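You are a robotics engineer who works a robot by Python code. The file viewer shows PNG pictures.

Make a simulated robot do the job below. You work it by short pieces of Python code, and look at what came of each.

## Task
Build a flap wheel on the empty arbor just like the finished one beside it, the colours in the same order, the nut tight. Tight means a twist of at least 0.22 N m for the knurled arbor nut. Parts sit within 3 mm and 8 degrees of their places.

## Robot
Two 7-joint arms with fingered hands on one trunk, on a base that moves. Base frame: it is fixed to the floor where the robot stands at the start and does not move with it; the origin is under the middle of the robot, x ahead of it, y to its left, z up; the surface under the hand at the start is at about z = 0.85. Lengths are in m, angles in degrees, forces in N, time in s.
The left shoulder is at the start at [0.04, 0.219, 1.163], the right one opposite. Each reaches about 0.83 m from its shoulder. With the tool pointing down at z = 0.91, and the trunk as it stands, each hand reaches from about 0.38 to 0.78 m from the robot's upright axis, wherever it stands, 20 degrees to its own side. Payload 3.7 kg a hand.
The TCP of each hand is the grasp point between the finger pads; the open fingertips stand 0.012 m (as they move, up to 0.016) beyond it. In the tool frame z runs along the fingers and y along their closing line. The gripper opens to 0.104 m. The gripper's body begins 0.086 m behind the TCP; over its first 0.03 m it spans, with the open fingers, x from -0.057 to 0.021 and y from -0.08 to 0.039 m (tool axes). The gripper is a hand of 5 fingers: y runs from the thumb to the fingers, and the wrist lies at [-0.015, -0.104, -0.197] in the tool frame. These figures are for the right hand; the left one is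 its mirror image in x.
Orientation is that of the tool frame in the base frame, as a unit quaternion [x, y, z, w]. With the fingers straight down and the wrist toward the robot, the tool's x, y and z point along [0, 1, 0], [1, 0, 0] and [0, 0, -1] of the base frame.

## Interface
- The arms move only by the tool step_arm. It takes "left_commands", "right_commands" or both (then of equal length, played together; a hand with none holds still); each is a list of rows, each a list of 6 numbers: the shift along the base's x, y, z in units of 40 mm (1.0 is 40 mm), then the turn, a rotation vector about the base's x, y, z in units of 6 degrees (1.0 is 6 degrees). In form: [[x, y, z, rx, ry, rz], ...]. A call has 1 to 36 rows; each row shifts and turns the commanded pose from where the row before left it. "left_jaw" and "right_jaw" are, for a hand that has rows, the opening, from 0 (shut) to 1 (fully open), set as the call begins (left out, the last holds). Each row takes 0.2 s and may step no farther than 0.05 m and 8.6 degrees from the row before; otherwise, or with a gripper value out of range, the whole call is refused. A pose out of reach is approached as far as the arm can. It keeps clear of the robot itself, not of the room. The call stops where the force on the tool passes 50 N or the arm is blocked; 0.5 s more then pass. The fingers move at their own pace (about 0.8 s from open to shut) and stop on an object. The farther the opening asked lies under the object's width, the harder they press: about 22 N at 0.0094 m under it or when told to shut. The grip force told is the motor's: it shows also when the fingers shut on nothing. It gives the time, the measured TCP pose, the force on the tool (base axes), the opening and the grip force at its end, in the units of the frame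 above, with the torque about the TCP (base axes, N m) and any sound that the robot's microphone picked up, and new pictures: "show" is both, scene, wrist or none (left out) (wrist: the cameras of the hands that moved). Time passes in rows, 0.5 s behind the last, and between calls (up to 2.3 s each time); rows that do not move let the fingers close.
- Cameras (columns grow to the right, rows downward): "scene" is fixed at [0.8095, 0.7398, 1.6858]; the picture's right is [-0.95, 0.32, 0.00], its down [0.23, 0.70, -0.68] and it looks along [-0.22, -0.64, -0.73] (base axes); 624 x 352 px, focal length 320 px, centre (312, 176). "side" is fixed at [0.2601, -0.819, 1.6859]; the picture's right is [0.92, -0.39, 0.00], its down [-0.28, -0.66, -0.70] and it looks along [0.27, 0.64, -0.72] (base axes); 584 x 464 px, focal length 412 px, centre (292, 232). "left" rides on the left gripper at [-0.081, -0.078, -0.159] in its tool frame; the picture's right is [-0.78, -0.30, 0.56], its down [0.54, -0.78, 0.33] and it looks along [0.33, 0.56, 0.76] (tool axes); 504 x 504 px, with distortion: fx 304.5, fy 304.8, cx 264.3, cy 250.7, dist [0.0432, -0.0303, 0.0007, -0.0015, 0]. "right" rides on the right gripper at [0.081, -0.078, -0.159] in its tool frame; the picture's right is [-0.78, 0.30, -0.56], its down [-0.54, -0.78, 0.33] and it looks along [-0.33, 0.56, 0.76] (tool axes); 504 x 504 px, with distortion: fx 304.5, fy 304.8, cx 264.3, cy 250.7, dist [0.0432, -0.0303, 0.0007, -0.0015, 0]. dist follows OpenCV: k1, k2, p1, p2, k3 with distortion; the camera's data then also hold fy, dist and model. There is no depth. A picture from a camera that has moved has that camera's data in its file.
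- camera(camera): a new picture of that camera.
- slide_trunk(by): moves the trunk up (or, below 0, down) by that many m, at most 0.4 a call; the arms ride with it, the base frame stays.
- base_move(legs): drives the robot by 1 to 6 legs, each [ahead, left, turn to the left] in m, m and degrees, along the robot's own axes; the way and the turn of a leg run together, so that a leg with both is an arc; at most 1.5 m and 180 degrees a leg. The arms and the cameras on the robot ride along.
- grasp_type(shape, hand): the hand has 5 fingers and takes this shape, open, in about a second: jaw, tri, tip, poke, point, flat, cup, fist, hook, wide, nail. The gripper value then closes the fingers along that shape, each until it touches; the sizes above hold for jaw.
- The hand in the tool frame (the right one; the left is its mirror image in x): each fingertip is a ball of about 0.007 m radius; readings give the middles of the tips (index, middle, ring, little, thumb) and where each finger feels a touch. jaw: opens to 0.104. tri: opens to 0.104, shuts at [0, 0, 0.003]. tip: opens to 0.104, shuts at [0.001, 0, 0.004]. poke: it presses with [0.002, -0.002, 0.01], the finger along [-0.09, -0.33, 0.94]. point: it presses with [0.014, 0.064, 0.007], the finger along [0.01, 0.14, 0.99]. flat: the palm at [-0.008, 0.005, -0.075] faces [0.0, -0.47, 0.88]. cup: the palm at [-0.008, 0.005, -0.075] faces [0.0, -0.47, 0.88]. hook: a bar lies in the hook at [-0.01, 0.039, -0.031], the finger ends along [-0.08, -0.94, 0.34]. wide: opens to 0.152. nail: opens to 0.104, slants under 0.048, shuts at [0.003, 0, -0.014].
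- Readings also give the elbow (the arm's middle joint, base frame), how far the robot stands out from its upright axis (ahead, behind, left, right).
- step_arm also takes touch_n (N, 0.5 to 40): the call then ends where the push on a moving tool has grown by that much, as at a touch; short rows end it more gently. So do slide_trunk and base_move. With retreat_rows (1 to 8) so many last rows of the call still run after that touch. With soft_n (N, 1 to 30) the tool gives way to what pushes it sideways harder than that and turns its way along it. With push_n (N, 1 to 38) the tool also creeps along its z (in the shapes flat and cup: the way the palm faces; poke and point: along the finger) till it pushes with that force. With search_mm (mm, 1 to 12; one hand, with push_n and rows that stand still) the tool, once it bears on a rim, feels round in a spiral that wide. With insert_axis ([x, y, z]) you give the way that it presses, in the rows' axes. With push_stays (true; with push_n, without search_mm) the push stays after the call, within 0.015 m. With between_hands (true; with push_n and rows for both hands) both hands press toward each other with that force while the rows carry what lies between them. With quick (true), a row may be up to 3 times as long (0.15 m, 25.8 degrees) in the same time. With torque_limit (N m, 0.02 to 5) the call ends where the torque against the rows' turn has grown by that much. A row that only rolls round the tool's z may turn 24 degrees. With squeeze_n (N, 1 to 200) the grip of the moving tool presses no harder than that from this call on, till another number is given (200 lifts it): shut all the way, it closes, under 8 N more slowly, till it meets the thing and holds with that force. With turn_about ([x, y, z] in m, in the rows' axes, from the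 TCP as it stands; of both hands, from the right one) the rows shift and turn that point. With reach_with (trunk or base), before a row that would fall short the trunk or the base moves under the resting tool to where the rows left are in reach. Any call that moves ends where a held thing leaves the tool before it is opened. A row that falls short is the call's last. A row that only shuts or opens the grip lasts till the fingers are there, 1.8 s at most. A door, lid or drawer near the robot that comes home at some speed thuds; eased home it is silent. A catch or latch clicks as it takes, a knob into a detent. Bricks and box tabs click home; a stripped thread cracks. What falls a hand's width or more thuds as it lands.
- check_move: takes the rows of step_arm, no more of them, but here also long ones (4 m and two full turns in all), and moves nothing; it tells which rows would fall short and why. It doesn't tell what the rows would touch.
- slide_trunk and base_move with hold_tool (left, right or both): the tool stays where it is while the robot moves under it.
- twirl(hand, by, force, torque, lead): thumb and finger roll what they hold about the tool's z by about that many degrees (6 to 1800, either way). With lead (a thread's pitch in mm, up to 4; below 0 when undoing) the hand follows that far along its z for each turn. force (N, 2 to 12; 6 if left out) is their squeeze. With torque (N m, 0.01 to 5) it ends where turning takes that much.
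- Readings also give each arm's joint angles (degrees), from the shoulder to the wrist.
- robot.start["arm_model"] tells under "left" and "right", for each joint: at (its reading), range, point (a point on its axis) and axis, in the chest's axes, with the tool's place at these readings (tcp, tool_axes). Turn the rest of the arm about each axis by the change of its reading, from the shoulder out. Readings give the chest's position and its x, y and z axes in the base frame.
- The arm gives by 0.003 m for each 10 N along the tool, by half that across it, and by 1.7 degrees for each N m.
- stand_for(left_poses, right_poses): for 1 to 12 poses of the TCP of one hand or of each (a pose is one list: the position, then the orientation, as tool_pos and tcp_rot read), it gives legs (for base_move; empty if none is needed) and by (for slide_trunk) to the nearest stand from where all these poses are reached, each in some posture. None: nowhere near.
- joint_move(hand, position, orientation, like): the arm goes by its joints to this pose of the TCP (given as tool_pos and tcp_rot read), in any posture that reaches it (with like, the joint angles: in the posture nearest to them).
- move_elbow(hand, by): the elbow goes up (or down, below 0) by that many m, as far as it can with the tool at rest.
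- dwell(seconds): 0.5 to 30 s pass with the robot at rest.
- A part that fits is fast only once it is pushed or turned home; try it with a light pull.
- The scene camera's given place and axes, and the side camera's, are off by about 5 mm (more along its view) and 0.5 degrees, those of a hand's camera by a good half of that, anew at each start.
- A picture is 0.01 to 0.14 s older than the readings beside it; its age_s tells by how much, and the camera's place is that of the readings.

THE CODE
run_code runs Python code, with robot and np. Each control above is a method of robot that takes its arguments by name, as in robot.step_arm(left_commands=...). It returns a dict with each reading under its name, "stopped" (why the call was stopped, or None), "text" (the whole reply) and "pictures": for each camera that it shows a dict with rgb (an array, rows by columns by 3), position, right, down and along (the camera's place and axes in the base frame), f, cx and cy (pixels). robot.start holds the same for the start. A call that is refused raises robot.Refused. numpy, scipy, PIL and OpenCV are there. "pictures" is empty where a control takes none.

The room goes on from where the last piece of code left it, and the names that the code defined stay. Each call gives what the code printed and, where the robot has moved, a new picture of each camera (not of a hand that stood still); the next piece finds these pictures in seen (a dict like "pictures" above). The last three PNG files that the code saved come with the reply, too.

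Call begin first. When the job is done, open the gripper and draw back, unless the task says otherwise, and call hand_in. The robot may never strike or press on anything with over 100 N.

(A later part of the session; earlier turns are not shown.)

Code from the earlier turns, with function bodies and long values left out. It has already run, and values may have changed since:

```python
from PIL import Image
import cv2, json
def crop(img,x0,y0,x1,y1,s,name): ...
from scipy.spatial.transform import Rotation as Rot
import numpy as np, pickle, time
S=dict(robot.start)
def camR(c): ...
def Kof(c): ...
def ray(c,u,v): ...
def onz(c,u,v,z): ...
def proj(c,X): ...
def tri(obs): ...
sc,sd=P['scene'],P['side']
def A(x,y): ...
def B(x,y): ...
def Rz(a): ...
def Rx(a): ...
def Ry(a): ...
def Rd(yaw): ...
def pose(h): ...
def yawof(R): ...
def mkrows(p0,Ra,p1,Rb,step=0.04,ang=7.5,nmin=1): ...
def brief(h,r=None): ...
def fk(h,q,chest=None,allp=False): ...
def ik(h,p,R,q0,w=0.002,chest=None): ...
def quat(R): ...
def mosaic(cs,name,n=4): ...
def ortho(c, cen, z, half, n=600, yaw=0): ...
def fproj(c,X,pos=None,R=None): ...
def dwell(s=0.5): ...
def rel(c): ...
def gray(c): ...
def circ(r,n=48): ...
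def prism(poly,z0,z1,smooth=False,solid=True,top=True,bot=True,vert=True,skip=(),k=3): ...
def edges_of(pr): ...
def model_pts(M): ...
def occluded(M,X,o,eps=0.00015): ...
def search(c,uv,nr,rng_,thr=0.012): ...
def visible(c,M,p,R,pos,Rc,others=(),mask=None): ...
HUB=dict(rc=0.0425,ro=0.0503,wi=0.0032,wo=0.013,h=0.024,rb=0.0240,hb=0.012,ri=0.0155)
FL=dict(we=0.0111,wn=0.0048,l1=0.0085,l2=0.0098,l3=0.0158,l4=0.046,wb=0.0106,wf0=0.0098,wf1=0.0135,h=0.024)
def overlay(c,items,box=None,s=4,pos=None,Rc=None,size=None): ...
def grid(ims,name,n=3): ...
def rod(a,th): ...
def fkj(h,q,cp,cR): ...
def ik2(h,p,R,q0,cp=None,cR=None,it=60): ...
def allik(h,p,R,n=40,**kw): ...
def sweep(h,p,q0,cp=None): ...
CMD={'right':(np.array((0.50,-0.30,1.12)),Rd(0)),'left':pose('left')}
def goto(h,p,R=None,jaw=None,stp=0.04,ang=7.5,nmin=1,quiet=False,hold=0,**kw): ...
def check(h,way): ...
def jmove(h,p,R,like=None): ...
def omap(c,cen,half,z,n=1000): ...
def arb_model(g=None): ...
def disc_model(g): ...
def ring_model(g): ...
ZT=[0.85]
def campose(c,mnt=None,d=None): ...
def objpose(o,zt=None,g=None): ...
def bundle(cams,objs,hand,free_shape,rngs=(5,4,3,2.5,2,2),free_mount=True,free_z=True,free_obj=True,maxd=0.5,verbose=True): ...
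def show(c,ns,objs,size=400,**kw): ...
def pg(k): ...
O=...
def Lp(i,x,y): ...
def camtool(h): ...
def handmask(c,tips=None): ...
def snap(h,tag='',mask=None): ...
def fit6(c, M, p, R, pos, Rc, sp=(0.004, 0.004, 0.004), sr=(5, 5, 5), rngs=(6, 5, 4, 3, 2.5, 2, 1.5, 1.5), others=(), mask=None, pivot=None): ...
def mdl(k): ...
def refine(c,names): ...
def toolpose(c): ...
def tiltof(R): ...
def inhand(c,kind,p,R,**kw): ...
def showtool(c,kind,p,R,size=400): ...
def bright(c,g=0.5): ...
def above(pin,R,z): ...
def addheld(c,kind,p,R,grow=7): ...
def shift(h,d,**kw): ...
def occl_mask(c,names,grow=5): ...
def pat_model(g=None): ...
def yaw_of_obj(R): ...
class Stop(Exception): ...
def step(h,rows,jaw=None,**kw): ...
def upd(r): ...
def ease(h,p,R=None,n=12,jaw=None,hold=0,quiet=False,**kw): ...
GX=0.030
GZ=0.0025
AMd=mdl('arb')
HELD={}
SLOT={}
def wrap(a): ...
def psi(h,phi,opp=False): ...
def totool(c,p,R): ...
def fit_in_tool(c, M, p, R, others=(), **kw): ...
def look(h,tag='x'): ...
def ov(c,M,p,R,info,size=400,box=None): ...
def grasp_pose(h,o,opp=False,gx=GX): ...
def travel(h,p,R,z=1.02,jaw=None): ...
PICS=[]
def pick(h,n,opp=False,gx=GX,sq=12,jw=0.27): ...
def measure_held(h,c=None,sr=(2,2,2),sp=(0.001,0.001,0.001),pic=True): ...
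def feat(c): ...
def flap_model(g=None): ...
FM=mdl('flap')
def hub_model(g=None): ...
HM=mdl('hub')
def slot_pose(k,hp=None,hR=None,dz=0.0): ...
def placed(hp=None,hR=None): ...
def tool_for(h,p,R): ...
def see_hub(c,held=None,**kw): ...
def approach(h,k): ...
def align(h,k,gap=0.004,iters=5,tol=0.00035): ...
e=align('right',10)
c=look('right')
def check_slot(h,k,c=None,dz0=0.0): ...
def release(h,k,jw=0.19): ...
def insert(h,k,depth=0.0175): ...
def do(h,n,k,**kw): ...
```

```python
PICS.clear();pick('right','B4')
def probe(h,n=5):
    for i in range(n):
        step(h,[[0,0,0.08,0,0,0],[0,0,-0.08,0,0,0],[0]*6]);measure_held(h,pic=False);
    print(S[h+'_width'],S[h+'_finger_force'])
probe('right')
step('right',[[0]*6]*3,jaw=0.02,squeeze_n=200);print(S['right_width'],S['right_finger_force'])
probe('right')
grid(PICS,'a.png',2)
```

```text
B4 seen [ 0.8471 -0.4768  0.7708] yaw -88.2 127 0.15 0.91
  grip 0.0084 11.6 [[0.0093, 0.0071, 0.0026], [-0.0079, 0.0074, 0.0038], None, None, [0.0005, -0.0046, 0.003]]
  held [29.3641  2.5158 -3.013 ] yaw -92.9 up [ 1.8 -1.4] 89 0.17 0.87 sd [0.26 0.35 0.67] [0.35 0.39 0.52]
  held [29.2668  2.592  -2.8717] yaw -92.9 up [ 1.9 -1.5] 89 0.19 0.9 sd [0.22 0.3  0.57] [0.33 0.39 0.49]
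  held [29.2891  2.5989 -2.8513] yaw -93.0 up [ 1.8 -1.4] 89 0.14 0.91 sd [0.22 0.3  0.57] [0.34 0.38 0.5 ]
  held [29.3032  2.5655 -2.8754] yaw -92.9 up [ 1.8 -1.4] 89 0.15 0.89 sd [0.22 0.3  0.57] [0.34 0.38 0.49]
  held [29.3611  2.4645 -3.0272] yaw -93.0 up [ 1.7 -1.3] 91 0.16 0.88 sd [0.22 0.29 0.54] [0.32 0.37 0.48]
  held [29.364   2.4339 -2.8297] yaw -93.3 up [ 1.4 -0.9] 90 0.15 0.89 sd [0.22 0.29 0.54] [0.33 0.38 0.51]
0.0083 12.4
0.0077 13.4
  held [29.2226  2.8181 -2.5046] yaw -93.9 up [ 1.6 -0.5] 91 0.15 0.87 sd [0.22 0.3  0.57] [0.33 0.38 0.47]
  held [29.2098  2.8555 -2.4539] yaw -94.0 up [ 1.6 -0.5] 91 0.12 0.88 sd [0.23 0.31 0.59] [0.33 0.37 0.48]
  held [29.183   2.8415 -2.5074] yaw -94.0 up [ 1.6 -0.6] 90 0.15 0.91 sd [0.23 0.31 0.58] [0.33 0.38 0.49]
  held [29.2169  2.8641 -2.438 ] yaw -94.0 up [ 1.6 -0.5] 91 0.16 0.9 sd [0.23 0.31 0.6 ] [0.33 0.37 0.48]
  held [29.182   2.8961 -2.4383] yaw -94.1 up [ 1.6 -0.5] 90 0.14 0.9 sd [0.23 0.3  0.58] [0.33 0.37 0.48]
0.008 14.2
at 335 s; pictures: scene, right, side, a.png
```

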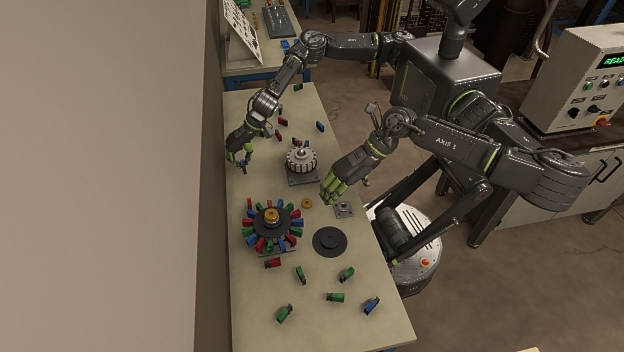

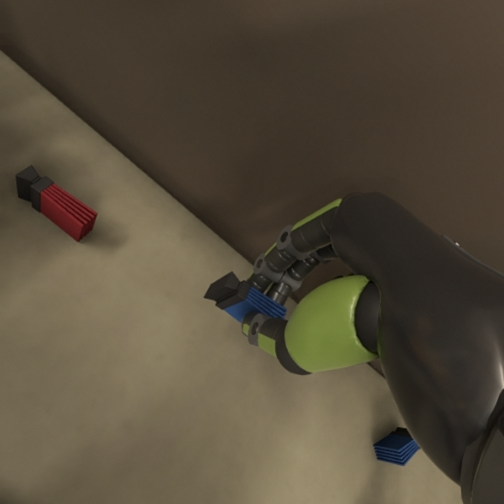

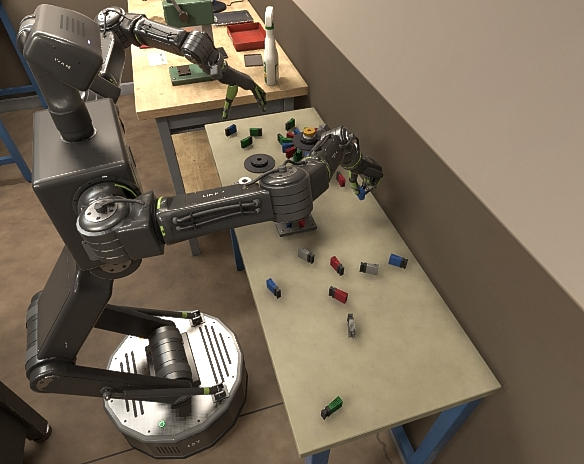

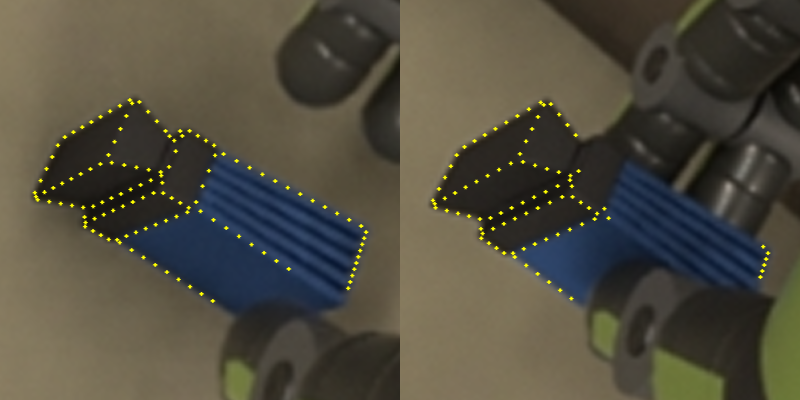

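```python
def pick(h,n,opp=False,gx=GX,sq=10,jw=0.27):
    o=O[n];pg_,Rg=grasp_pose(h,o,opp,gx)
    travel(h,pg_+[0,0,0.05],Rg,jaw=jw)
    goto(h,pg_+[0,0,0.02],Rg,jaw=jw,stp=0.01,hold=2,quiet=True)
    c=look(h);p1,R1,info=fit_in_tool(c,FM,*objpose(o),sp=(0.004,0.004,0.0015),sr=(0.4,0.4,5),pivot=(0.022,0,-0.014))
    print(n,'seen',((p1-objpose(o)[0])*1000).round(1),'yaw %.1f'%yaw_of_obj(R1),info['n'],info['med'],info['inl']);PICS.append(ov(c,FM,p1,R1,info))
    if info['inl']<0.5: raise Stop('poor fit')
    pg2=p1+R1@np.array([gx,0,-GZ]);pg2[2]=pg_[2]+np.clip(pg2[2]-pg_[2],-0.001,0.0015);Rg=Rd(psi(h,yaw_of_obj(R1),opp))
    goto(h,pg2+[0,0,0.016],Rg,quiet=True)
    r=goto(h,pg2,Rg,stp=0.004,touch_n=3,quiet=True)
    if r['stopped']: raise Stop('touched')
    step(h,[[0]*6]*3,jaw=0.0,squeeze_n=sq)
    if S[h+'_width']<0.004: raise Stop('empty')
    step(h,[[0]*6]*2,jaw=0.02,squeeze_n=200);print('  grip',S[h+'_width'],S[h+'_finger_force'],S.get(h+'_touch'))
    pin,Rin=Rg.T@(p1-pg2),Rg.T@R1
    shift(h,(0,0,0.012),stp=0.004,quiet=True);shift(h,(0,0,0.04),stp=0.015,hold=1,quiet=True)
    HELD[h]=[n,pin,Rin];measure_held(h,sr=(6,6,6),sp=(0.002,0.002,0.0015))
def align(h,k,gap=0.004,iters=9,tol=0.0004):
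    for it in range(iters):
        c=look(h);n,pin,Rin=HELD[h]
        pin,Rin,fi=inhand(c,'flap',pin,Rin,sp=(0.0007,0.001,0.0003),sr=(1,1,2),pivot=(GX,0,-0.006),rngs=(3,2.5,2,1.5,1.5));HELD[h]=[n,pin,Rin]
        hp,hR,info=see_hub(c,HELD[h])
        if info['inl']<0.5 or fi['inl']<0.5: PICS.append(ov(c,HM,hp,hR,info));PICS.append(showtool(c,'flap',pin,Rin));raise Stop('poor fit %s %s'%(info['inl'],fi['inl']))
        O['hub']['yaw']=yaw_of_obj(hR)
        ps,Rs=slot_pose(k,hp,hR,FL['h']+gap)
        pf,Rf=c['cp']+c['tRm']@pin,c['tRm']@Rin
        ref=np.array([0.004,0,-FL['h']]);e=(ps+Rs@ref)-(pf+Rf@ref);rv=Rot.from_matrix(Rs@Rf.T).as_rotvec(degrees=True)
        print('  align',it,'err',(Rs.T@e*1000).round(2),'rot',(Rs.T@rv).round(1),'hub',((hp-objpose(O['hub'])[0])*1000).round(1),'yaw %.2f'%yaw_of_obj(hR),info['inl'],'pin',(pin*1000).round(1),fi['inl'])
        if np.linalg.norm(e[:2])<tol+0.00003*it and np.abs(rv).max()<1.2:
            m=fproj(c,pf+Rf@ref,*info['cam'])[0];PICS.append(overlay(c,[(HM,hp,hR),(FM,pf,Rf)],pos=info['cam'][0],Rc=info['cam'][1],size=400,box=(m[0]-50,m[1]-55,m[0]+50,m[1]+45)));return e
        dR=Rot.from_rotvec(rv,degrees=True).as_matrix() if np.abs(rv).max()>0.8 else np.eye(3)
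        g=1.0 if np.linalg.norm(e[:2])>0.001 else 0.7
        pb=pf+Rf@ref;pt=pb+g*e+dR@(c['cp']-pb)
        goto(h,pt+[0,0,0.003],dR@CMD[h][1],quiet=True);goto(h,pt,stp=0.0015,hold=1,quiet=True)
    raise Stop('no convergence')
PICS.clear()
try:
    do('right','B4',13)
    do('right','R2',14)
finally: grid(PICS,'a.png',4)
```

```text
held [28.9873  1.8243 -1.8081] yaw -92.8 up [0.8 0.4] 92 0.16 0.96 sd [0.22 0.29 0.56] [0.32 0.35 0.41]
  align 0 err [-1.62  1.24  2.01] rot [-0.7  0.9 -1.3] hub [-0.1  1.2  2.4] yaw -0.60 0.88 pin [29.   1.9 -1.8] 0.92
  align 1 err [ 0.34  0.08 -0.9 ] rot [ 0.1  0.5 -0.1] hub [0.2 0.7 1.3] yaw -0.59 0.88 pin [29.   1.9 -1.7] 0.96
  slot 13 off [0.6 0.4 0.1] rot [-0.2  4.3 -0.9] 109 0.83 hub yaw -0.66 0.87
R2 seen [ 1.  -0.5  0.3] yaw -55.6 124 0.15 0.94
  grip 0.007 11.5 [[0.0082, 0.0037, 0.0043], [-0.007, 0.0029, 0.0039], None, None, [-0.0001, -0.0082, 0.0034]]
  held [29.4167  1.7064 -3.2628] yaw -96.5 up [ 1.9 -1.6] 91 0.15 0.95 sd [0.24 0.3  0.6 ] [0.32 0.38 0.42]
  held [29.2285  1.2496 -3.0045] yaw -95.7 up [ 2.3 -0.8] 95 0.15 0.95 sd [0.21 0.27 0.53] [0.31 0.34 0.41]
  align 0 err [-0.6   1.48  1.76] rot [ 0.6  0.7 -1.3] hub [0.2 0.4 2.6] yaw -0.50 0.89 pin [29.3  1.1 -3. ] 0.93
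  align 1 err [-0.48 -1.6  -0.52] rot [0.  0.3 2.3] hub [-0.1  0.   2. ] yaw -0.57 0.93 pin [28.9  2.3 -2.9] 0.92
  align 2 err [ 0.68  0.65 -0.69] rot [ 0.5 -0.2 -0.2] hub [0.3 0.2 1.4] yaw -0.55 0.89 pin [29.2  2.2 -3.2] 0.94
  align 3 err [0.31 0.43 0.97] rot [ 0.5 -0.5 -0.1] hub [0.5 0.6 2.7] yaw -0.67 0.88 pin [29.2  2.2 -3.2] 0.94
  align 4 err [-0.12  0.32 -0.27] rot [ 0.7 -0.3 -0.2] hub [0.1 0.6 2.1] yaw -0.50 0.89 pin [29.4  2.2 -3.2] 0.97
  slot 14 off [0.2 0.3 0.1] rot [ 0.2  2.4 -0.3] 114 0.78 hub yaw -0.65 0.9
at 382 s; pictures: scene, right, side, a.png
```

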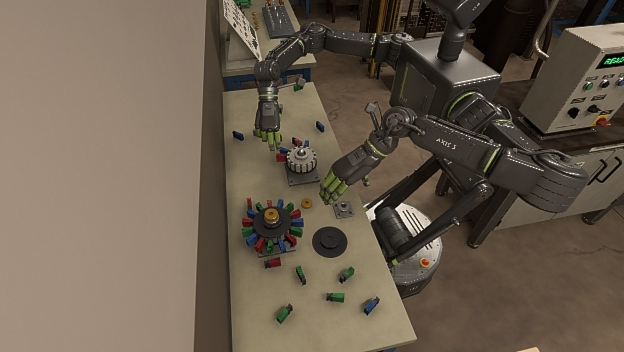

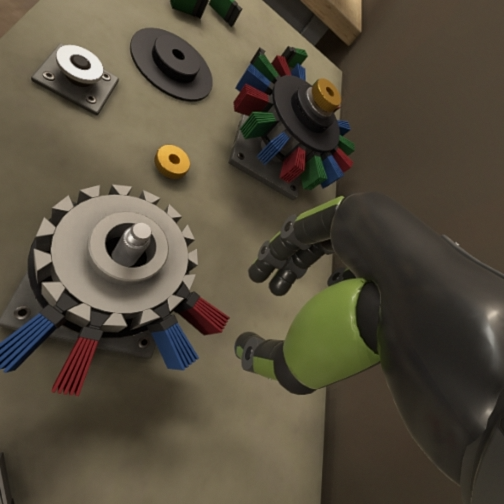

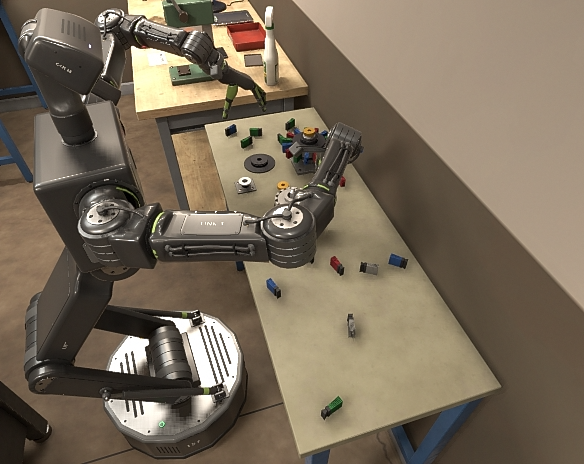

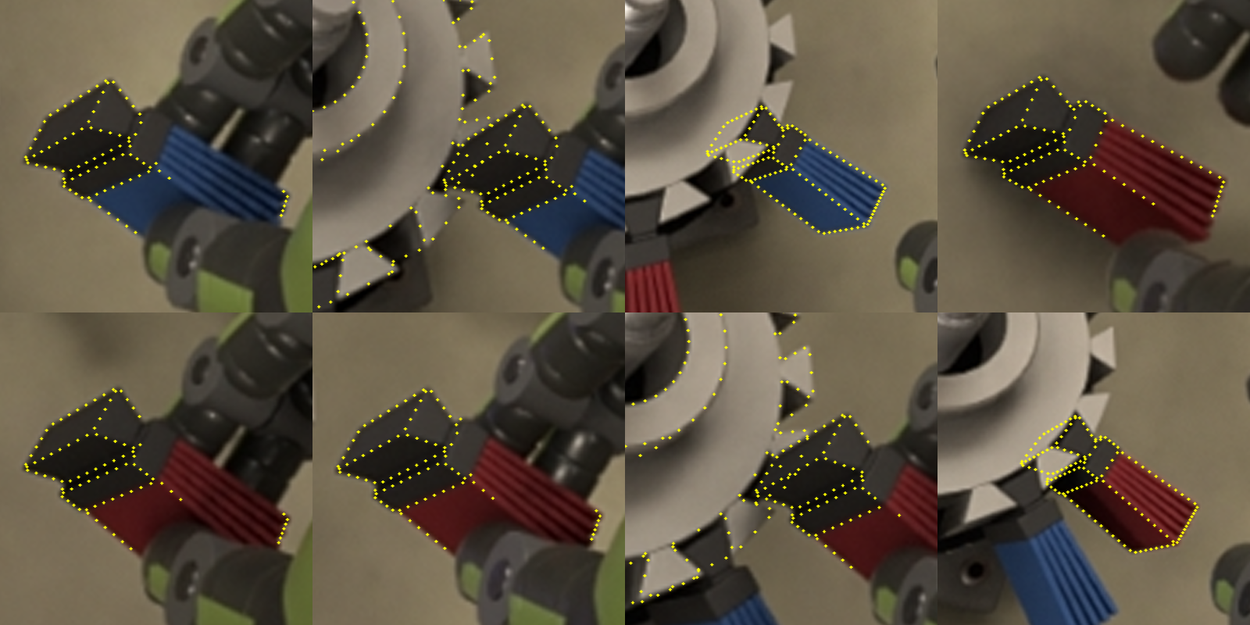

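```python
goto('left',(0.56,0.40,1.06),Rd(0))
PICS.clear()
try: do('right','R4',8)
finally: grid(PICS,'a.png',3)
print(S['right_joint angles'],S['right_elbow'])
goto('right',(0.54,-0.15,1.04),Rd(-20))
for n,opp in(('G1',False),('G1',True),('B3',True),('B1',True),('R1',True)):
    p,R=grasp_pose('right',O[n],opp);print(n,opp,p,round(yawof(R)),check('right',[(p+[0,0,0.14],R),(p,R)])['text'].split('\n')[0])
for h in('left','right'):
    for y in(-30,0,30): print(h,y,check(h,[((0.75,0.02,1.02),Rd(y)),((0.75,0.02,0.876),Rd(y))])['text'].split('\n')[0])
```

```text
left t 383.2 p [0.5573 0.4004 1.0613] yaw -0.2 tilt 0.3 F [-0.4, -0.2, -0.4] M [0.01, -0.02, -0.02] w 0.1038 gf 0.0 stop None
R4 seen [-0.5  1.2  1.8] yaw -95.9 126 0.14 0.95
  grip 0.0064 11.2 [[0.0085, 0.0024, 0.0041], [-0.0084, 0.0035, 0.0038], None, None, [-0.0003, -0.0082, 0.0034]]
  dev 0.0047 0.6: resync
  held [28.8843 -1.3833 -2.8597] yaw -90.9 up [ 1.5 -0.4] 91 0.12 0.92 sd [0.23 0.29 0.56] [0.32 0.36 0.48]
  held [28.7926 -0.7845 -2.2632] yaw -91.8 up [ 1.7 -0.1] 88 0.16 0.91 sd [0.22 0.3  0.55] [0.41 0.36 0.53]
  align 0 err [-1.58  0.5  -1.  ] rot [-0.  -0.3  0.3] hub [ 1.7 -0.2 -0.3] yaw -0.55 0.89 pin [28.8 -1.3 -2.5] 0.94
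  align 1 err [ 0.47 -0.72 -1.2 ] rot [ 0.1 -0.5  0.2] hub [ 1.2  0.5 -1.4] yaw -0.55 0.89 pin [28.8 -1.3 -2.6] 0.94
  align 2 err [-0.6   0.01 -0.57] rot [ 0.  -0.7  0.2] hub [ 2.1  0.2 -1.6] yaw -0.70 0.87 pin [28.8 -1.3 -2.6] 0.94
  align 3 err [0.16 0.18 0.38] rot [ 0.  -0.5  0.2] hub [ 1.7  0.1 -1.1] yaw -0.58 0.88 pin [28.8 -1.3 -2.6] 0.93
  slot 8 off [0.8 0.1 0.3] rot [-0.   3.9  0.1] 111 0.91 hub yaw -0.62 0.92
[120.1, 2.3, -115.5, 102.8, 108.0, -99.0, 166.3] [0.4405, -0.2134, 1.3137]
right t 417.9 p [ 0.5377 -0.1507  1.0405] yaw -19.8 tilt 0.0 F [0.0, 0.7, -0.4] M [0.02, 0.01, 0.03] w 0.0303 gf 0.1 stop None
G1 False [ 0.4553 -0.5566  0.8761] 105 every row is in reach
G1 True [ 0.4553 -0.5566  0.8761] -75 every row is in reach
B3 True [ 0.7715 -0.2859  0.8761] 42 every row is in reach
B1 True [ 0.4472 -0.2365  0.8761] 13 right hand would fall short: row 1, 2 (row 1: joint 4 at its end (1 is at the shoulder); short by 0.055 m and 13.0 degrees; the last pose is in reach with the trunk moved by 0.05 m; with reach_with the robot looks for a place from which the rows are in reach)
R1 True [ 0.6237 -0.235   0.8761] 7 every row is in reach
left -30 every row is in reach
left 0 every row is in reach
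left 30 every row is in reach
right -30 every row is in reach
right 0 every row is in reach
right 30 every row is in reach
at 418 s; pictures: scene, right, left, side, a.png
```

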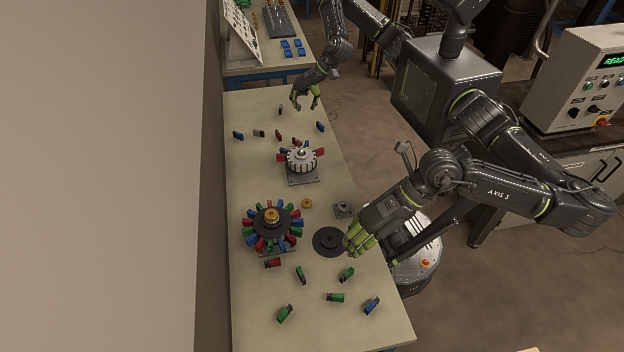

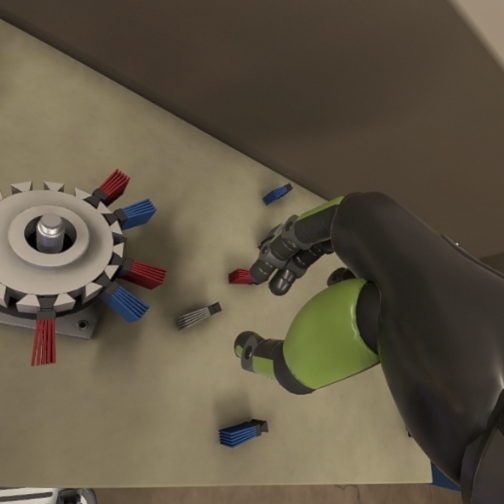

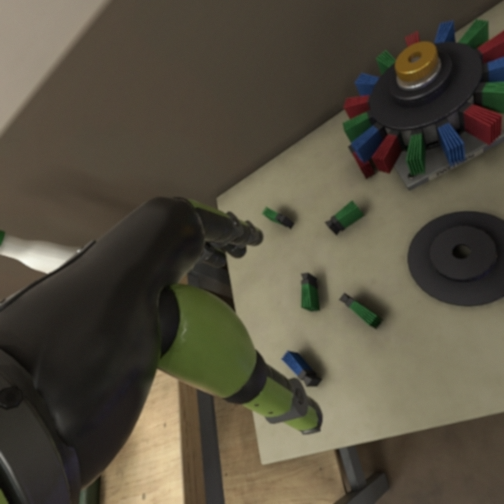

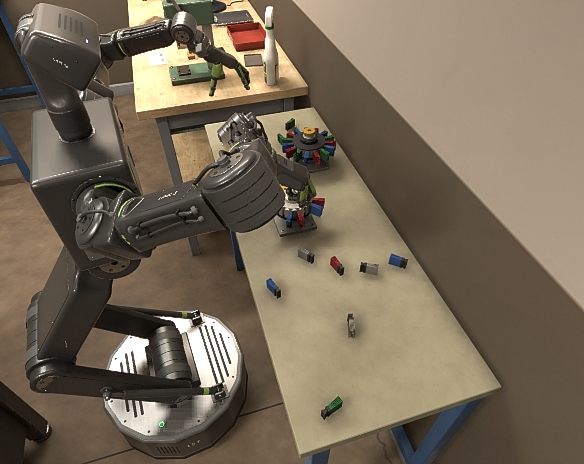

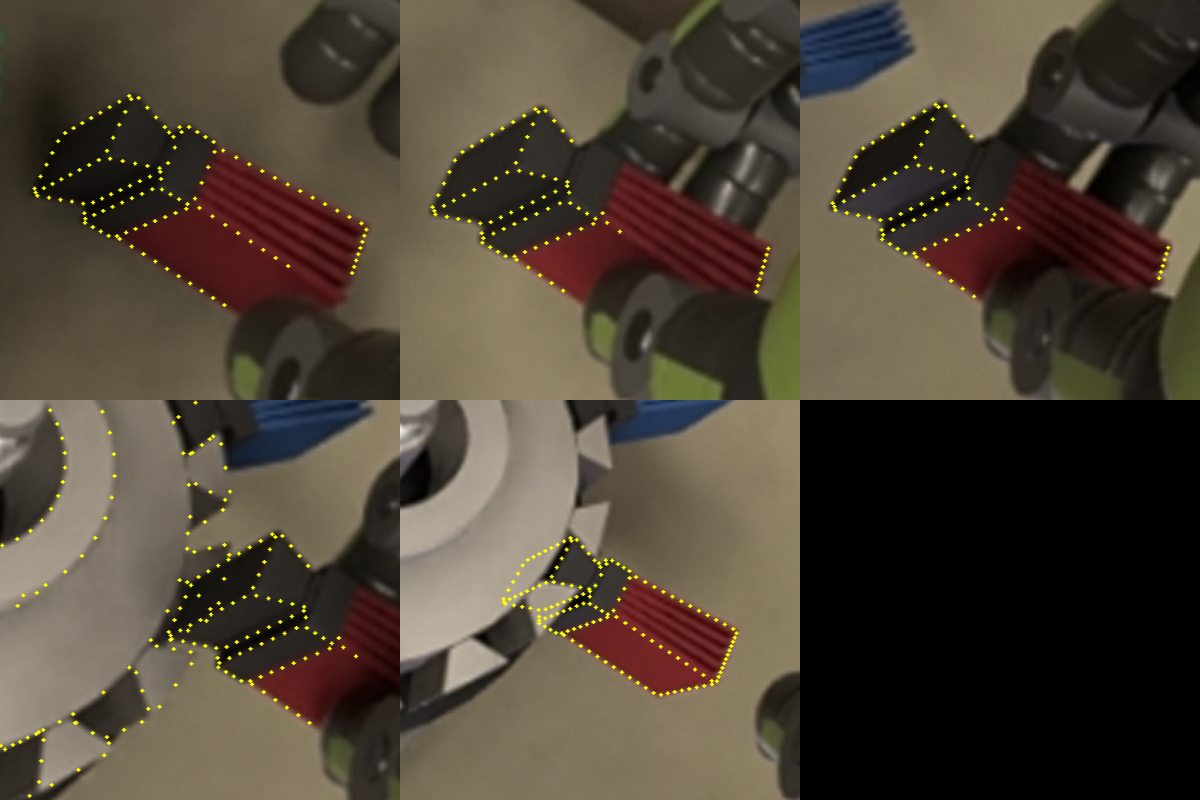

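```python
print('next table',onz(sc,262,66,0.85),onz(sc,316,67,0.85),onz(sc,223,77,0.85))
PICS.clear()
try:
    goto('right',(0.54,-0.40,1.03),Rd(20),quiet=True)
    pick('right','G1');print(S['right_joint angles'],S['right_elbow'])
    travel('right',np.array((0.55,-0.38,1.02)),Rd(30))
    do('right','G1',12)
finally: grid(PICS,'a.png',3)
```

```text
next table [ 0.562  -0.8189  0.85  ] [ 0.2978 -0.7192  0.85  ] [ 0.7705 -0.7731  0.85  ]
G1 seen [ 1.5 -0.8 -3.1] yaw 13.7 120 0.13 0.91
  dev 0.0045 0.3: resync
  grip 0.0065 10.6 [[0.0082, 0.0042, 0.0045], [-0.0088, 0.0058, 0.0047], None, None, [-0.0006, -0.0077, 0.0031]]
  held [28.6463  1.1372 -0.633 ] yaw -92.8 up [ 1.9 -1. ] 88 0.15 0.93 sd [0.28 0.34 0.72] [0.34 0.41 0.51]
[109.0, 79.8, -121.8, 59.2, 129.7, -102.7, -125.0] [0.2365, -0.5283, 1.1717]
  held [28.8097  0.3888 -0.6318] yaw -94.1 up [ 0.3 -2. ] 87 0.63 0.3 sd [0.32 0.42 0.82] [0.59 0.7  0.71]
Traceback (most recent call last):
  File "code61", line 8, in <module>
    do('right','G1',12)
    ~~^^^^^^^^^^^^^^^^^
  File "code57", line 18, in do
    approach(h,k);insert(h,k);release(h,k);d,rv,fi=check_slot(h,k);O[n]['placed']=True
                  ~~~~~~^^^^^
  File "code57", line 4, in insert
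    e=align(h,k)
  File "code59", line 24, in align
    if info['inl']<0.5 or fi['inl']<0.5: PICS.append(ov(c,HM,hp,hR,info));PICS.append(showtool(c,'flap',pin,Rin));raise Stop('poor fit %s %s'%(info['inl'],fi['inl']))
                                                                                                                  ^^^^^^^^^^^^^^^^^^^^^^^^^^^^^^^^^^^^^^^^^^^^^^^^^^^^
Stop: poor fit 0.86 0.39
at 444 s; pictures: scene, right, side, a.png
```

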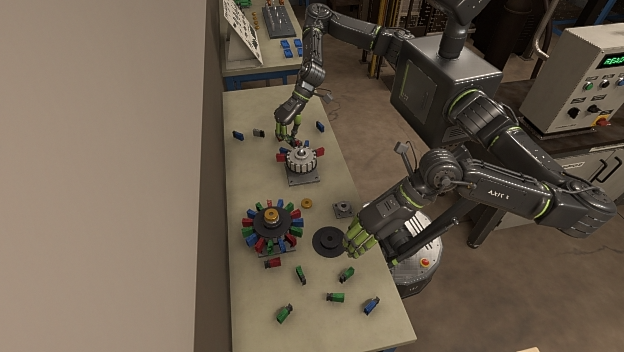

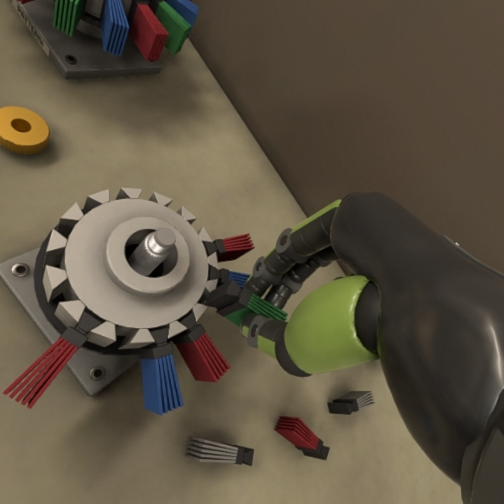

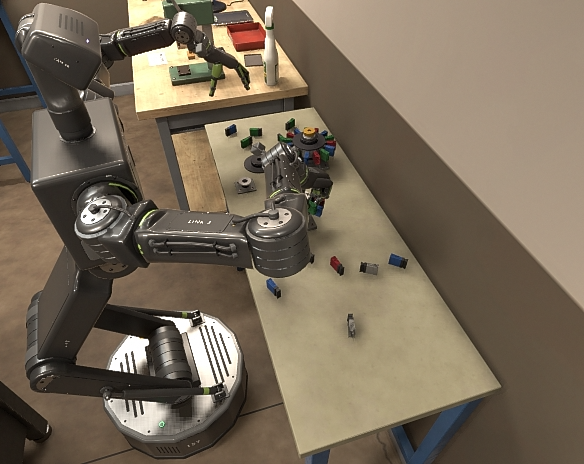

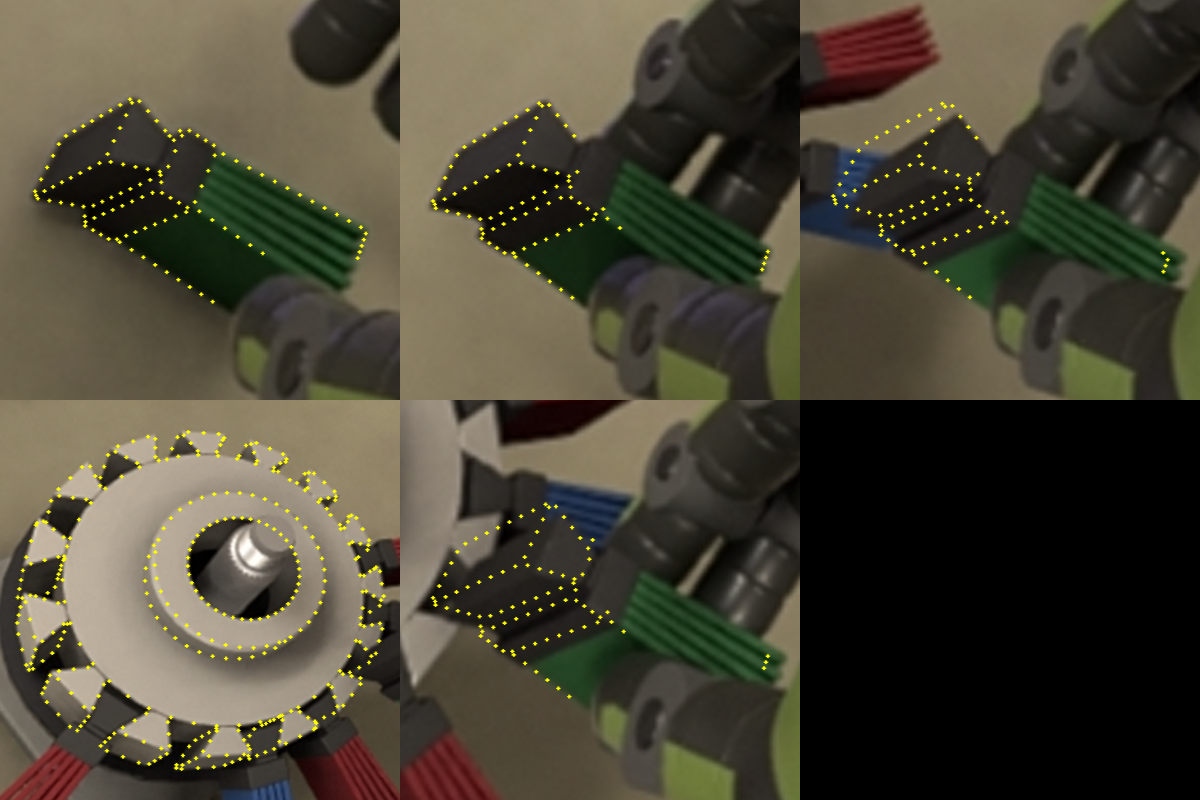

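```python
def held_fit(h,c,sr=(2,2,2),sp=(0.001,0.001,0.001),good=0.8):
    n,pin,Rin=HELD[h];best=None
    starts=[(0,0,0)]+[(dx,dy,a) for dy in(-0.0015,0.0015,-0.003,0.003,0) for dx,a in((0,0),(0,3),(0,-3),(0.0015,0),(-0.0015,0))]
    for dx,dy,a in starts:
        R=Rz(a)@Rin;pv=np.array([GX,0,-0.006]);p=pin+Rin@pv+[dx,dy,0]-R@pv
        p1,R1,info=inhand(c,'flap',p,R,sp=sp,sr=sr,pivot=pv,rngs=(4,3,2.5,2,1.5,1.5))
        if best is None or info['inl']>best[2]['inl']: best=(p1,R1,info)
        if best[2]['inl']>=good: break
    return best
def measure_held(h,c=None,sr=(2,2,2),sp=(0.001,0.0015,0.0007),pic=True):
    c=c or look(h);p1,R1,info=held_fit(h,c,sr,sp,GOOD[h])
    Rw=Rd(0)@R1
    print('  held',(p1*1000).round(1),'yaw %.1f'%yaw_of_obj(Rw),'up',np.degrees(Rw[:2,2]).round(1),info['n'],info['med'],info['inl'],'w',S[h+'_width'])
    if pic: PICS.append(showtool(c,'flap',p1,R1))
    if info['inl']<0.55: raise Stop('held fit poor')
    HELD[h]=[HELD[h][0],p1,R1];return info
GOOD={'right':0.8,'left':0.7}
def align(h,k,gap=0.004,iters=9,tol=0.0004):
    for it in range(iters):
        c=look(h);n=HELD[h][0]
        pin,Rin,fi=held_fit(h,c,(1,1,2),(0.0007,0.001,0.0003),GOOD[h]-0.05)
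        hp,hR,info=see_hub(c,[n,pin,Rin])
        if info['inl']<0.5 or fi['inl']<0.55: PICS.append(ov(c,HM,hp,hR,info));PICS.append(showtool(c,'flap',pin,Rin));raise Stop('poor fit %s %s'%(info['inl'],fi['inl']))
        O['hub']['yaw']=yaw_of_obj(hR);HELD[h]=[n,pin,Rin]
        ps,Rs=slot_pose(k,hp,hR,FL['h']+gap)
        pf,Rf=c['cp']+c['tRm']@pin,c['tRm']@Rin
        ref=np.array([0.004,0,-FL['h']]);e=(ps+Rs@ref)-(pf+Rf@ref);rv=Rot.from_matrix(Rs@Rf.T).as_rotvec(degrees=True)
        print('  align',it,'err',(Rs.T@e*1000).round(2),'rot',(Rs.T@rv).round(1),'hub',((hp-objpose(O['hub'])[0])*1000).round(1),'yaw %.2f'%yaw_of_obj(hR),info['inl'],'pin',(pin*1000).round(1),fi['inl'])
        if np.linalg.norm(e[:2])<tol+0.00003*it and np.abs(rv).max()<1.2:
            m=fproj(c,pf+Rf@ref,*info['cam'])[0];PICS.append(overlay(c,[(HM,hp,hR),(FM,pf,Rf)],pos=info['cam'][0],Rc=info['cam'][1],size=400,box=(m[0]-50,m[1]-55,m[0]+50,m[1]+45)));return e
        dR=Rot.from_rotvec(rv,degrees=True).as_matrix() if np.abs(rv).max()>0.8 else np.eye(3)
        g=1.0 if np.linalg.norm(e[:2])>0.001 else 0.7
        pb=pf+Rf@ref;pt=pb+g*e+dR@(c['cp']-pb)
        goto(h,pt+[0,0,0.003],dR@CMD[h][1],quiet=True);goto(h,pt,stp=0.0015,hold=1,quiet=True)
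    raise Stop('no convergence')
def approach(h,k):
    p,R=slot_pose(k,dz=FL['h']+0.006);pt,Rt=tool_for(h,p,R)
    travel(h,pt+[0,0,0.045],Rt,z=1.015)
    measure_held(h,sr=(3,3,3));pt,Rt=tool_for(h,p,R)
    goto(h,pt+[0,0,0.006],Rt,stp=0.015,quiet=True);goto(h,pt,Rt,stp=0.003,hold=1,quiet=True)
PICS.clear();print(S['right_fingertips'],S['right_touch'],S['right_finger_force'])
try:
    shift('right',(0,0,0.05),stp=0.015,hold=1,quiet=True);measure_held('right',sr=(4,4,4))
    do('right','G1',12)
finally: grid(PICS,'a.png',3)
```

```text
[[0.0077, 0.0091, 0.0041], [-0.0088, 0.01, 0.0043], [-0.0254, -0.0038, -0.0667], [-0.0368, -0.005, -0.0712], [-0.0002, -0.0118, 0.0034]] [[0.009, 0.0044, 0.0044], [-0.0084, 0.0051, 0.0044], None, None, [-0.0005, -0.0071, 0.0029]] 9.9
  held [25.9  0.1 -0.3] yaw -91.9 up [ 3.3 -0.8] 83 0.2 0.98 w 0.0064
  held [25.9  0.2 -0.2] yaw -91.9 up [ 3.4 -0.8] 83 0.2 0.96 w 0.0064
  align 0 err [-0.3  -1.    0.58] rot [-0.  -0.1 -0. ] hub [-0.9  0.1  2.6] yaw -0.67 0.87 pin [25.9  0.2 -0.2] 0.9
  align 1 err [ 0.37 -0.29 -0.24] rot [-1.4 -0.9 -1.2] hub [-1.1 -0.3  2.7] yaw -0.60 0.89 pin [25.5 -0.4 -0.6] 0.93
  align 2 err [ 0.3  -0.19 -0.22] rot [-0.1 -0.1 -0.5] hub [-1.5 -0.5  2.6] yaw -0.47 0.89 pin [25.6 -0.7 -0.8] 0.91
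  slot 12 off [-0.2  0.3 -0.2] rot [ 0.6  2.5 -0.7] 107 0.77 hub yaw -0.52 0.87
at 459 s; pictures: scene, right, side, a.png
```

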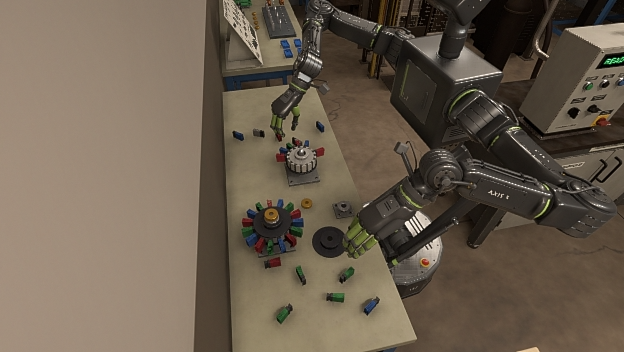

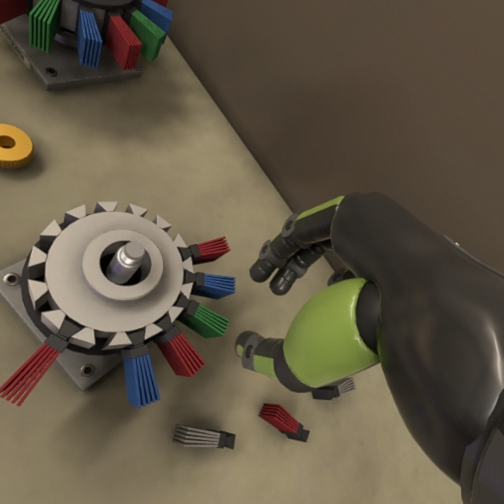

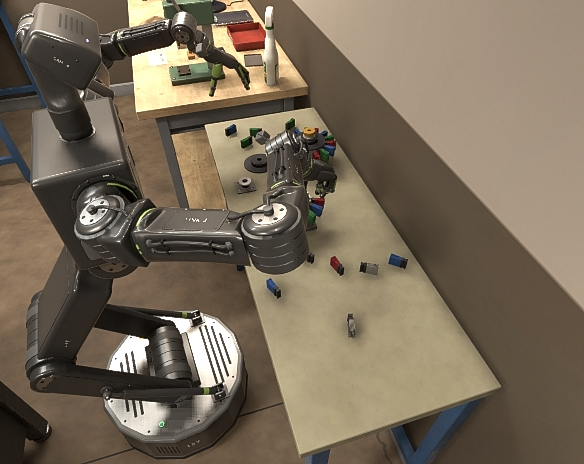

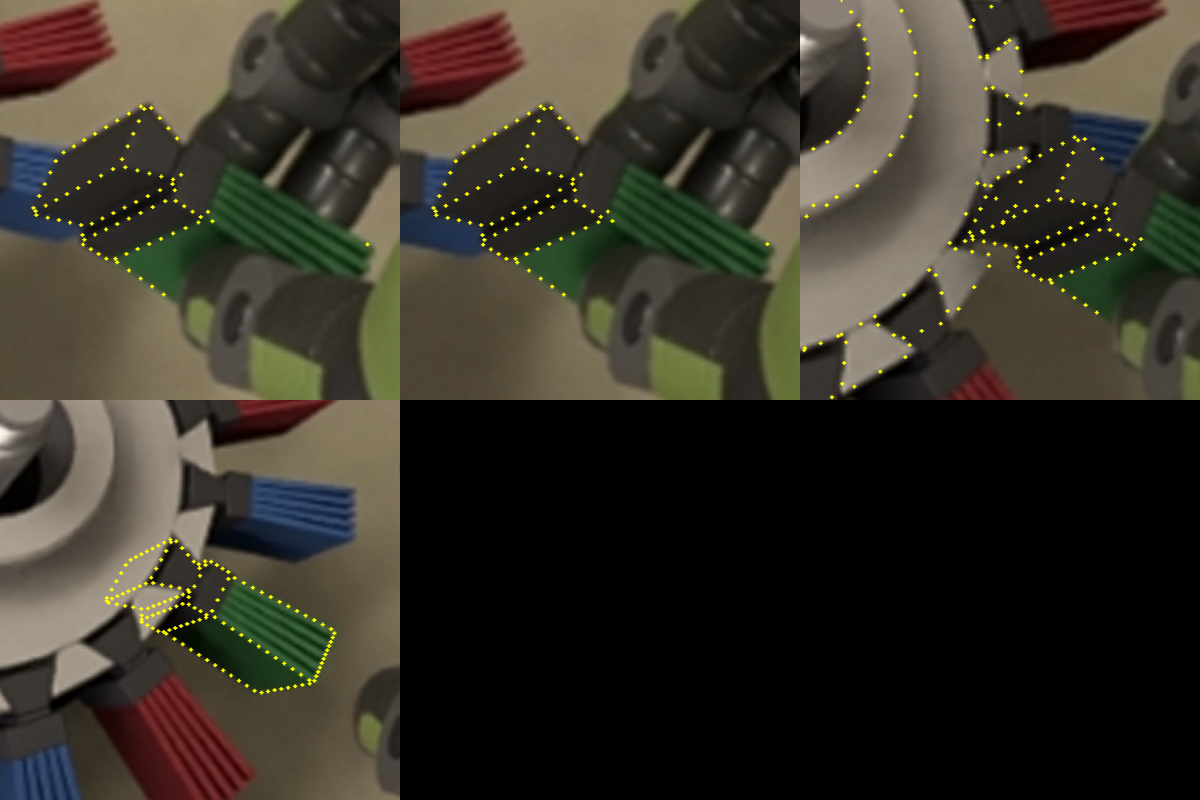

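```python
def travel(h,p,R,z=1.02,jaw=None):
    p=np.array(p,float);p0,Ra=CMD[h];ya,yb=yawof(Ra),yawof(R);way=[]
    up=p0[2]<z-0.01
    if up: way.append((np.r_[p0[:2],z],Ra))
    n=int(abs(yb-ya)//120)+1
    for i in range(1,n+1):
        way.append((np.r_[p0[:2]+(p[:2]-p0[:2])*i/n,max(z,p[2])],R if i==n else Rd(ya+(yb-ya)*i/n)))
    if p[2]<z-1e-4: way.append((p,R))
    r=check(h,way)
    if 'every row' not in r['text']: raise Stop(r['text'])
    for i,(pp,RR_) in enumerate(way):
        d=np.linalg.norm(pp-CMD[h][0]);da=np.degrees(np.linalg.norm(Rot.from_matrix(RR_@CMD[h][1].T).as_rotvec()))
        ease(h,pp,RR_,n=int(max(3,d/0.022+1,da/4.5+1)),jaw=None if(up and i==0) else jaw,quiet=True)
_pick_src='''
def pick(h,n,opp=False,gx=GX,sq=10,jw=0.27,z=1.02):
    o=O[n];pg_,Rg=grasp_pose(h,o,opp,gx)
    travel(h,pg_+[0,0,0.05],Rg,jaw=jw,z=z)
    goto(h,pg_+[0,0,0.02],Rg,jaw=jw,stp=0.01,hold=2,quiet=True)
    c=look(h);best=None
    for d in((0,0,0),(0.003,0,0),(-0.003,0,0),(0,0.003,0),(0,-0.003,0)):
        po,Ro=objpose(o);t=fit_in_tool(c,FM,po+d,Ro,sp=(0.004,0.004,0.0015),sr=(0.4,0.4,5),pivot=(0.022,0,-0.014))
        if best is None or t[2]['inl']>best[2]['inl']: best=t
        if best[2]['inl']>GOOD[h]: break
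    p1,R1,info=best
    print(n,'seen',((p1-objpose(o)[0])*1000).round(1),'yaw %.1f'%yaw_of_obj(R1),info['n'],info['med'],info['inl']);PICS.append(ov(c,FM,p1,R1,info))
    if info['inl']<0.55: raise Stop('poor fit')
    pg2=p1+R1@np.array([gx,0,-GZ]);pg2[2]=pg_[2]+np.clip(pg2[2]-pg_[2],-0.003,0.0015);Rg=Rd(psi(h,yaw_of_obj(R1),opp))
    goto(h,pg2+[0,0,0.016],Rg,quiet=True)
    r=goto(h,pg2,Rg,stp=0.004,touch_n=3,quiet=True)
    if r['stopped']: raise Stop('touched')
    step(h,[[0]*6]*3,jaw=0.0,squeeze_n=sq)
    if S[h+'_width']<0.004: raise Stop('empty')
    step(h,[[0]*6]*2,jaw=0.008,squeeze_n=200);print('  grip',S[h+'_width'],S[h+'_finger_force'],S.get(h+'_touch'))
    pin,Rin=Rg.T@(p1-pg2),Rg.T@R1
    shift(h,(0,0,0.012),stp=0.004,quiet=True);shift(h,(0,0,0.04),stp=0.015,hold=1,quiet=True)
    HELD[h]=[n,pin,Rin];measure_held(h,sr=(6,6,6),sp=(0.002,0.002,0.0015))
'''
exec(_pick_src)
def put(h,xy,phi):
    n=HELD[h][0];R=Rz(phi);p=np.r_[xy,ZT[0]+FL['h']]-R@np.array([GX,0,0])
    pt,Rt=tool_for(h,p,R);travel(h,pt+[0,0,0.04],Rt)
    measure_held(h,sr=(3,3,3));pt,Rt=tool_for(h,p,R)
    goto(h,pt+[0,0,0.006],Rt,stp=0.012,quiet=True)
    r=goto(h,pt+[0,0,-0.005],Rt,stp=0.001,touch_n=1.8,quiet=True);print('  put down at',((CMD[h][0]-pt)*1000).round(1))
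    if not r['stopped']: raise Stop('no touch')
    step(h,[[0]*6]*4,jaw=0.27);HELD[h]=None
    shift(h,(0,0,0.024),stp=0.006,hold=1,quiet=True)
    O[n].update(x=p[0],y=p[1],yaw=phi)
    c=look(h);p1,R1,info=fit_in_tool(c,FM,*objpose(O[n]),sp=(0.004,0.004,0.0015),sr=(0.4,0.4,5),pivot=(0.022,0,-0.014));PICS.append(ov(c,FM,p1,R1,info))
    print('  stands',((p1-p)*1000).round(1),round(yaw_of_obj(R1),1),info['inl'])
    if info['inl']<0.55: raise Stop('poor fit')
    O[n].update(x=p1[0],y=p1[1],yaw=yaw_of_obj(R1))
PARK={'right':((0.58,-0.33,1.05),Rd(0)),'left':((0.56,0.38,1.05),Rd(0))}
def park(h): travel(h,*PARK[h])
PICS.clear()
try:
    pick('right','R1',opp=True);put('right',(0.75,0.01),90);park('right')
    upd(robot.grasp_type(shape='tri',hand='left'))
finally: grid(PICS,'a.png',2)
```

```text
R1 seen [-1.2 -0.5  0.6] yaw 96.5 79 0.24 0.86
  grip 0.0055 21.3 [[0.0082, 0.0054, 0.004], [-0.0094, 0.0045, 0.004], None, None, [0.0014, -0.0074, 0.004]]
  held [-30.5  -3.   -3.7] yaw 85.5 up [4.6 0.9] 38 0.26 0.92 w 0.0051
  SOUND: heard: thud
right t 473.7 p [ 0.63   -0.2215  1.0177] yaw 6.3 tilt 0.2 F [0.2, -0.7, 0.5] M [0.03, 0.01, 0.0] w 0.0 gf 17.2 stop stopped in row 4 (right hand): the held thing left the tool; the commanded pose is now the measured one
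Traceback (most recent call last):
  File "code63", line 42, in put
    pt,Rt=tool_for(h,p,R);travel(h,pt+[0,0,0.04],Rt)
                          ~~~~~~^^^^^^^^^^^^^^^^^^^^
  File "code63", line 14, in travel
    ease(h,pp,RR_,n=int(max(3,d/0.022+1,da/4.5+1)),jaw=None if(up and i==0) else jaw,quiet=True)
    ~~~~^^^^^^^^^^^^^^^^^^^^^^^^^^^^^^^^^^^^^^^^^^^^^^^^^^^^^^^^^^^^^^^^^^^^^^^^^^^^^^^^^^^^^^^^
  File "code50", line 9, in ease
    r=step(h,rows[i:i+36],jaw,**kw)
  File "code47", line 10, in step
    brief(h);raise Stop(st)
             ^^^^^^^^^^^^^^
Stop: stopped in row 4 (right hand): the held thing left the tool; the commanded pose is now the measured one
at 474 s; pictures: scene, right, side, a.png
```

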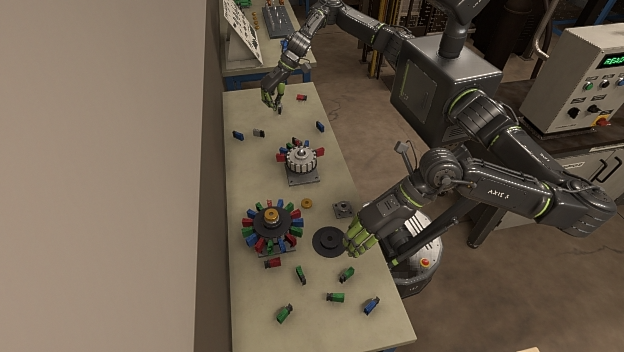

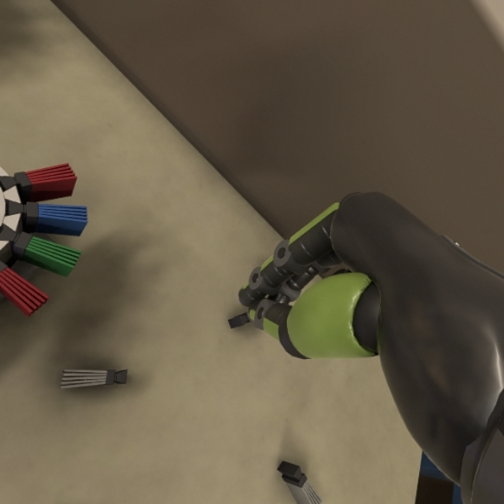

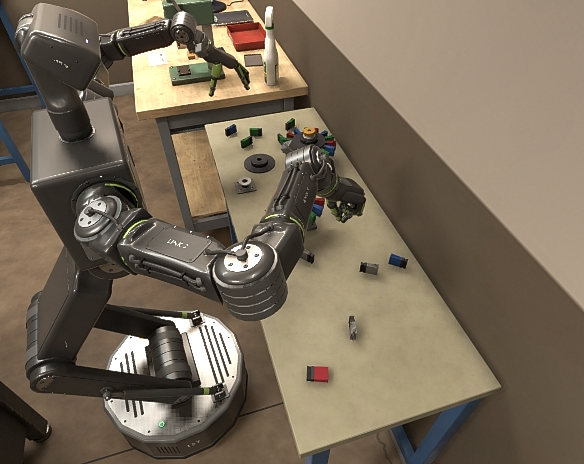

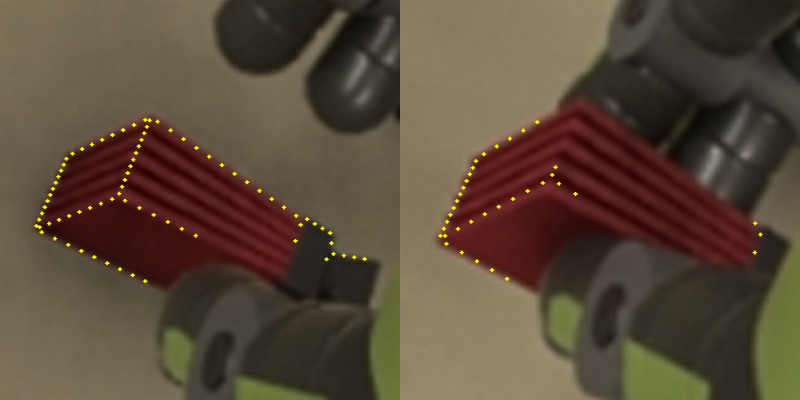

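```python
HELD['right']=None
step('right',[[0]*6]*2,jaw=0.5,squeeze_n=200)
print(onz(seen['side'],317,373,0.862))
cs=[]
for p,R in(((0.56,-0.52,0.98),Rd(10)),((0.58,-0.36,1.0),Rd(-10))):
    travel('right',p,R);step('right',[[0]*6]);c=look('right','drop');cs.append(c)
    for n in('Y1','Y2','Y3','B1','B3'):
        po,Ro=objpose(O[n]);ok,_,_=visible(c,FM,po,Ro,*campose(c))
        if ok.sum()<40: continue
        p1,R1,info=fit_in_tool(c,FM,po,Ro,sp=(0.005,0.005,0.0015),sr=(0.4,0.4,8),pivot=(0.022,0,-0.014),rngs=(8,6,5,4,3,2,2));print(n,((p1-po)*1000).round(1),round(yaw_of_obj(R1)-O[n]['yaw'],1),info['inl'])
grid([show(c,['Y1','Y2','Y3','B1','B3'],O,size=620,box=(0,0,504,504)) for c in cs],'a.png',2)
Image.fromarray(omap(cs[0],(0.48,-0.47),0.06,0.862,600)).save('b.png')
```

```text
[ 0.4614 -0.4831  0.862 ]
Y2 [ 1.8 -0.  -0.4] 0.8 0.36
Y3 [-1.2 -1.3 -0. ] -0.8 0.95
B3 [-1.9 -1.7  0.5] -1.0 0.89
Y2 [-0.5 -6.5 -0.5] -0.2 0.57
Y3 [ 0.9 -0.8 -2.9] -0.4 0.88
B3 [ 0.4 -1.  -1.1] -0.2 0.95
at 485 s; pictures: scene, right, side, a.png, b.png
```

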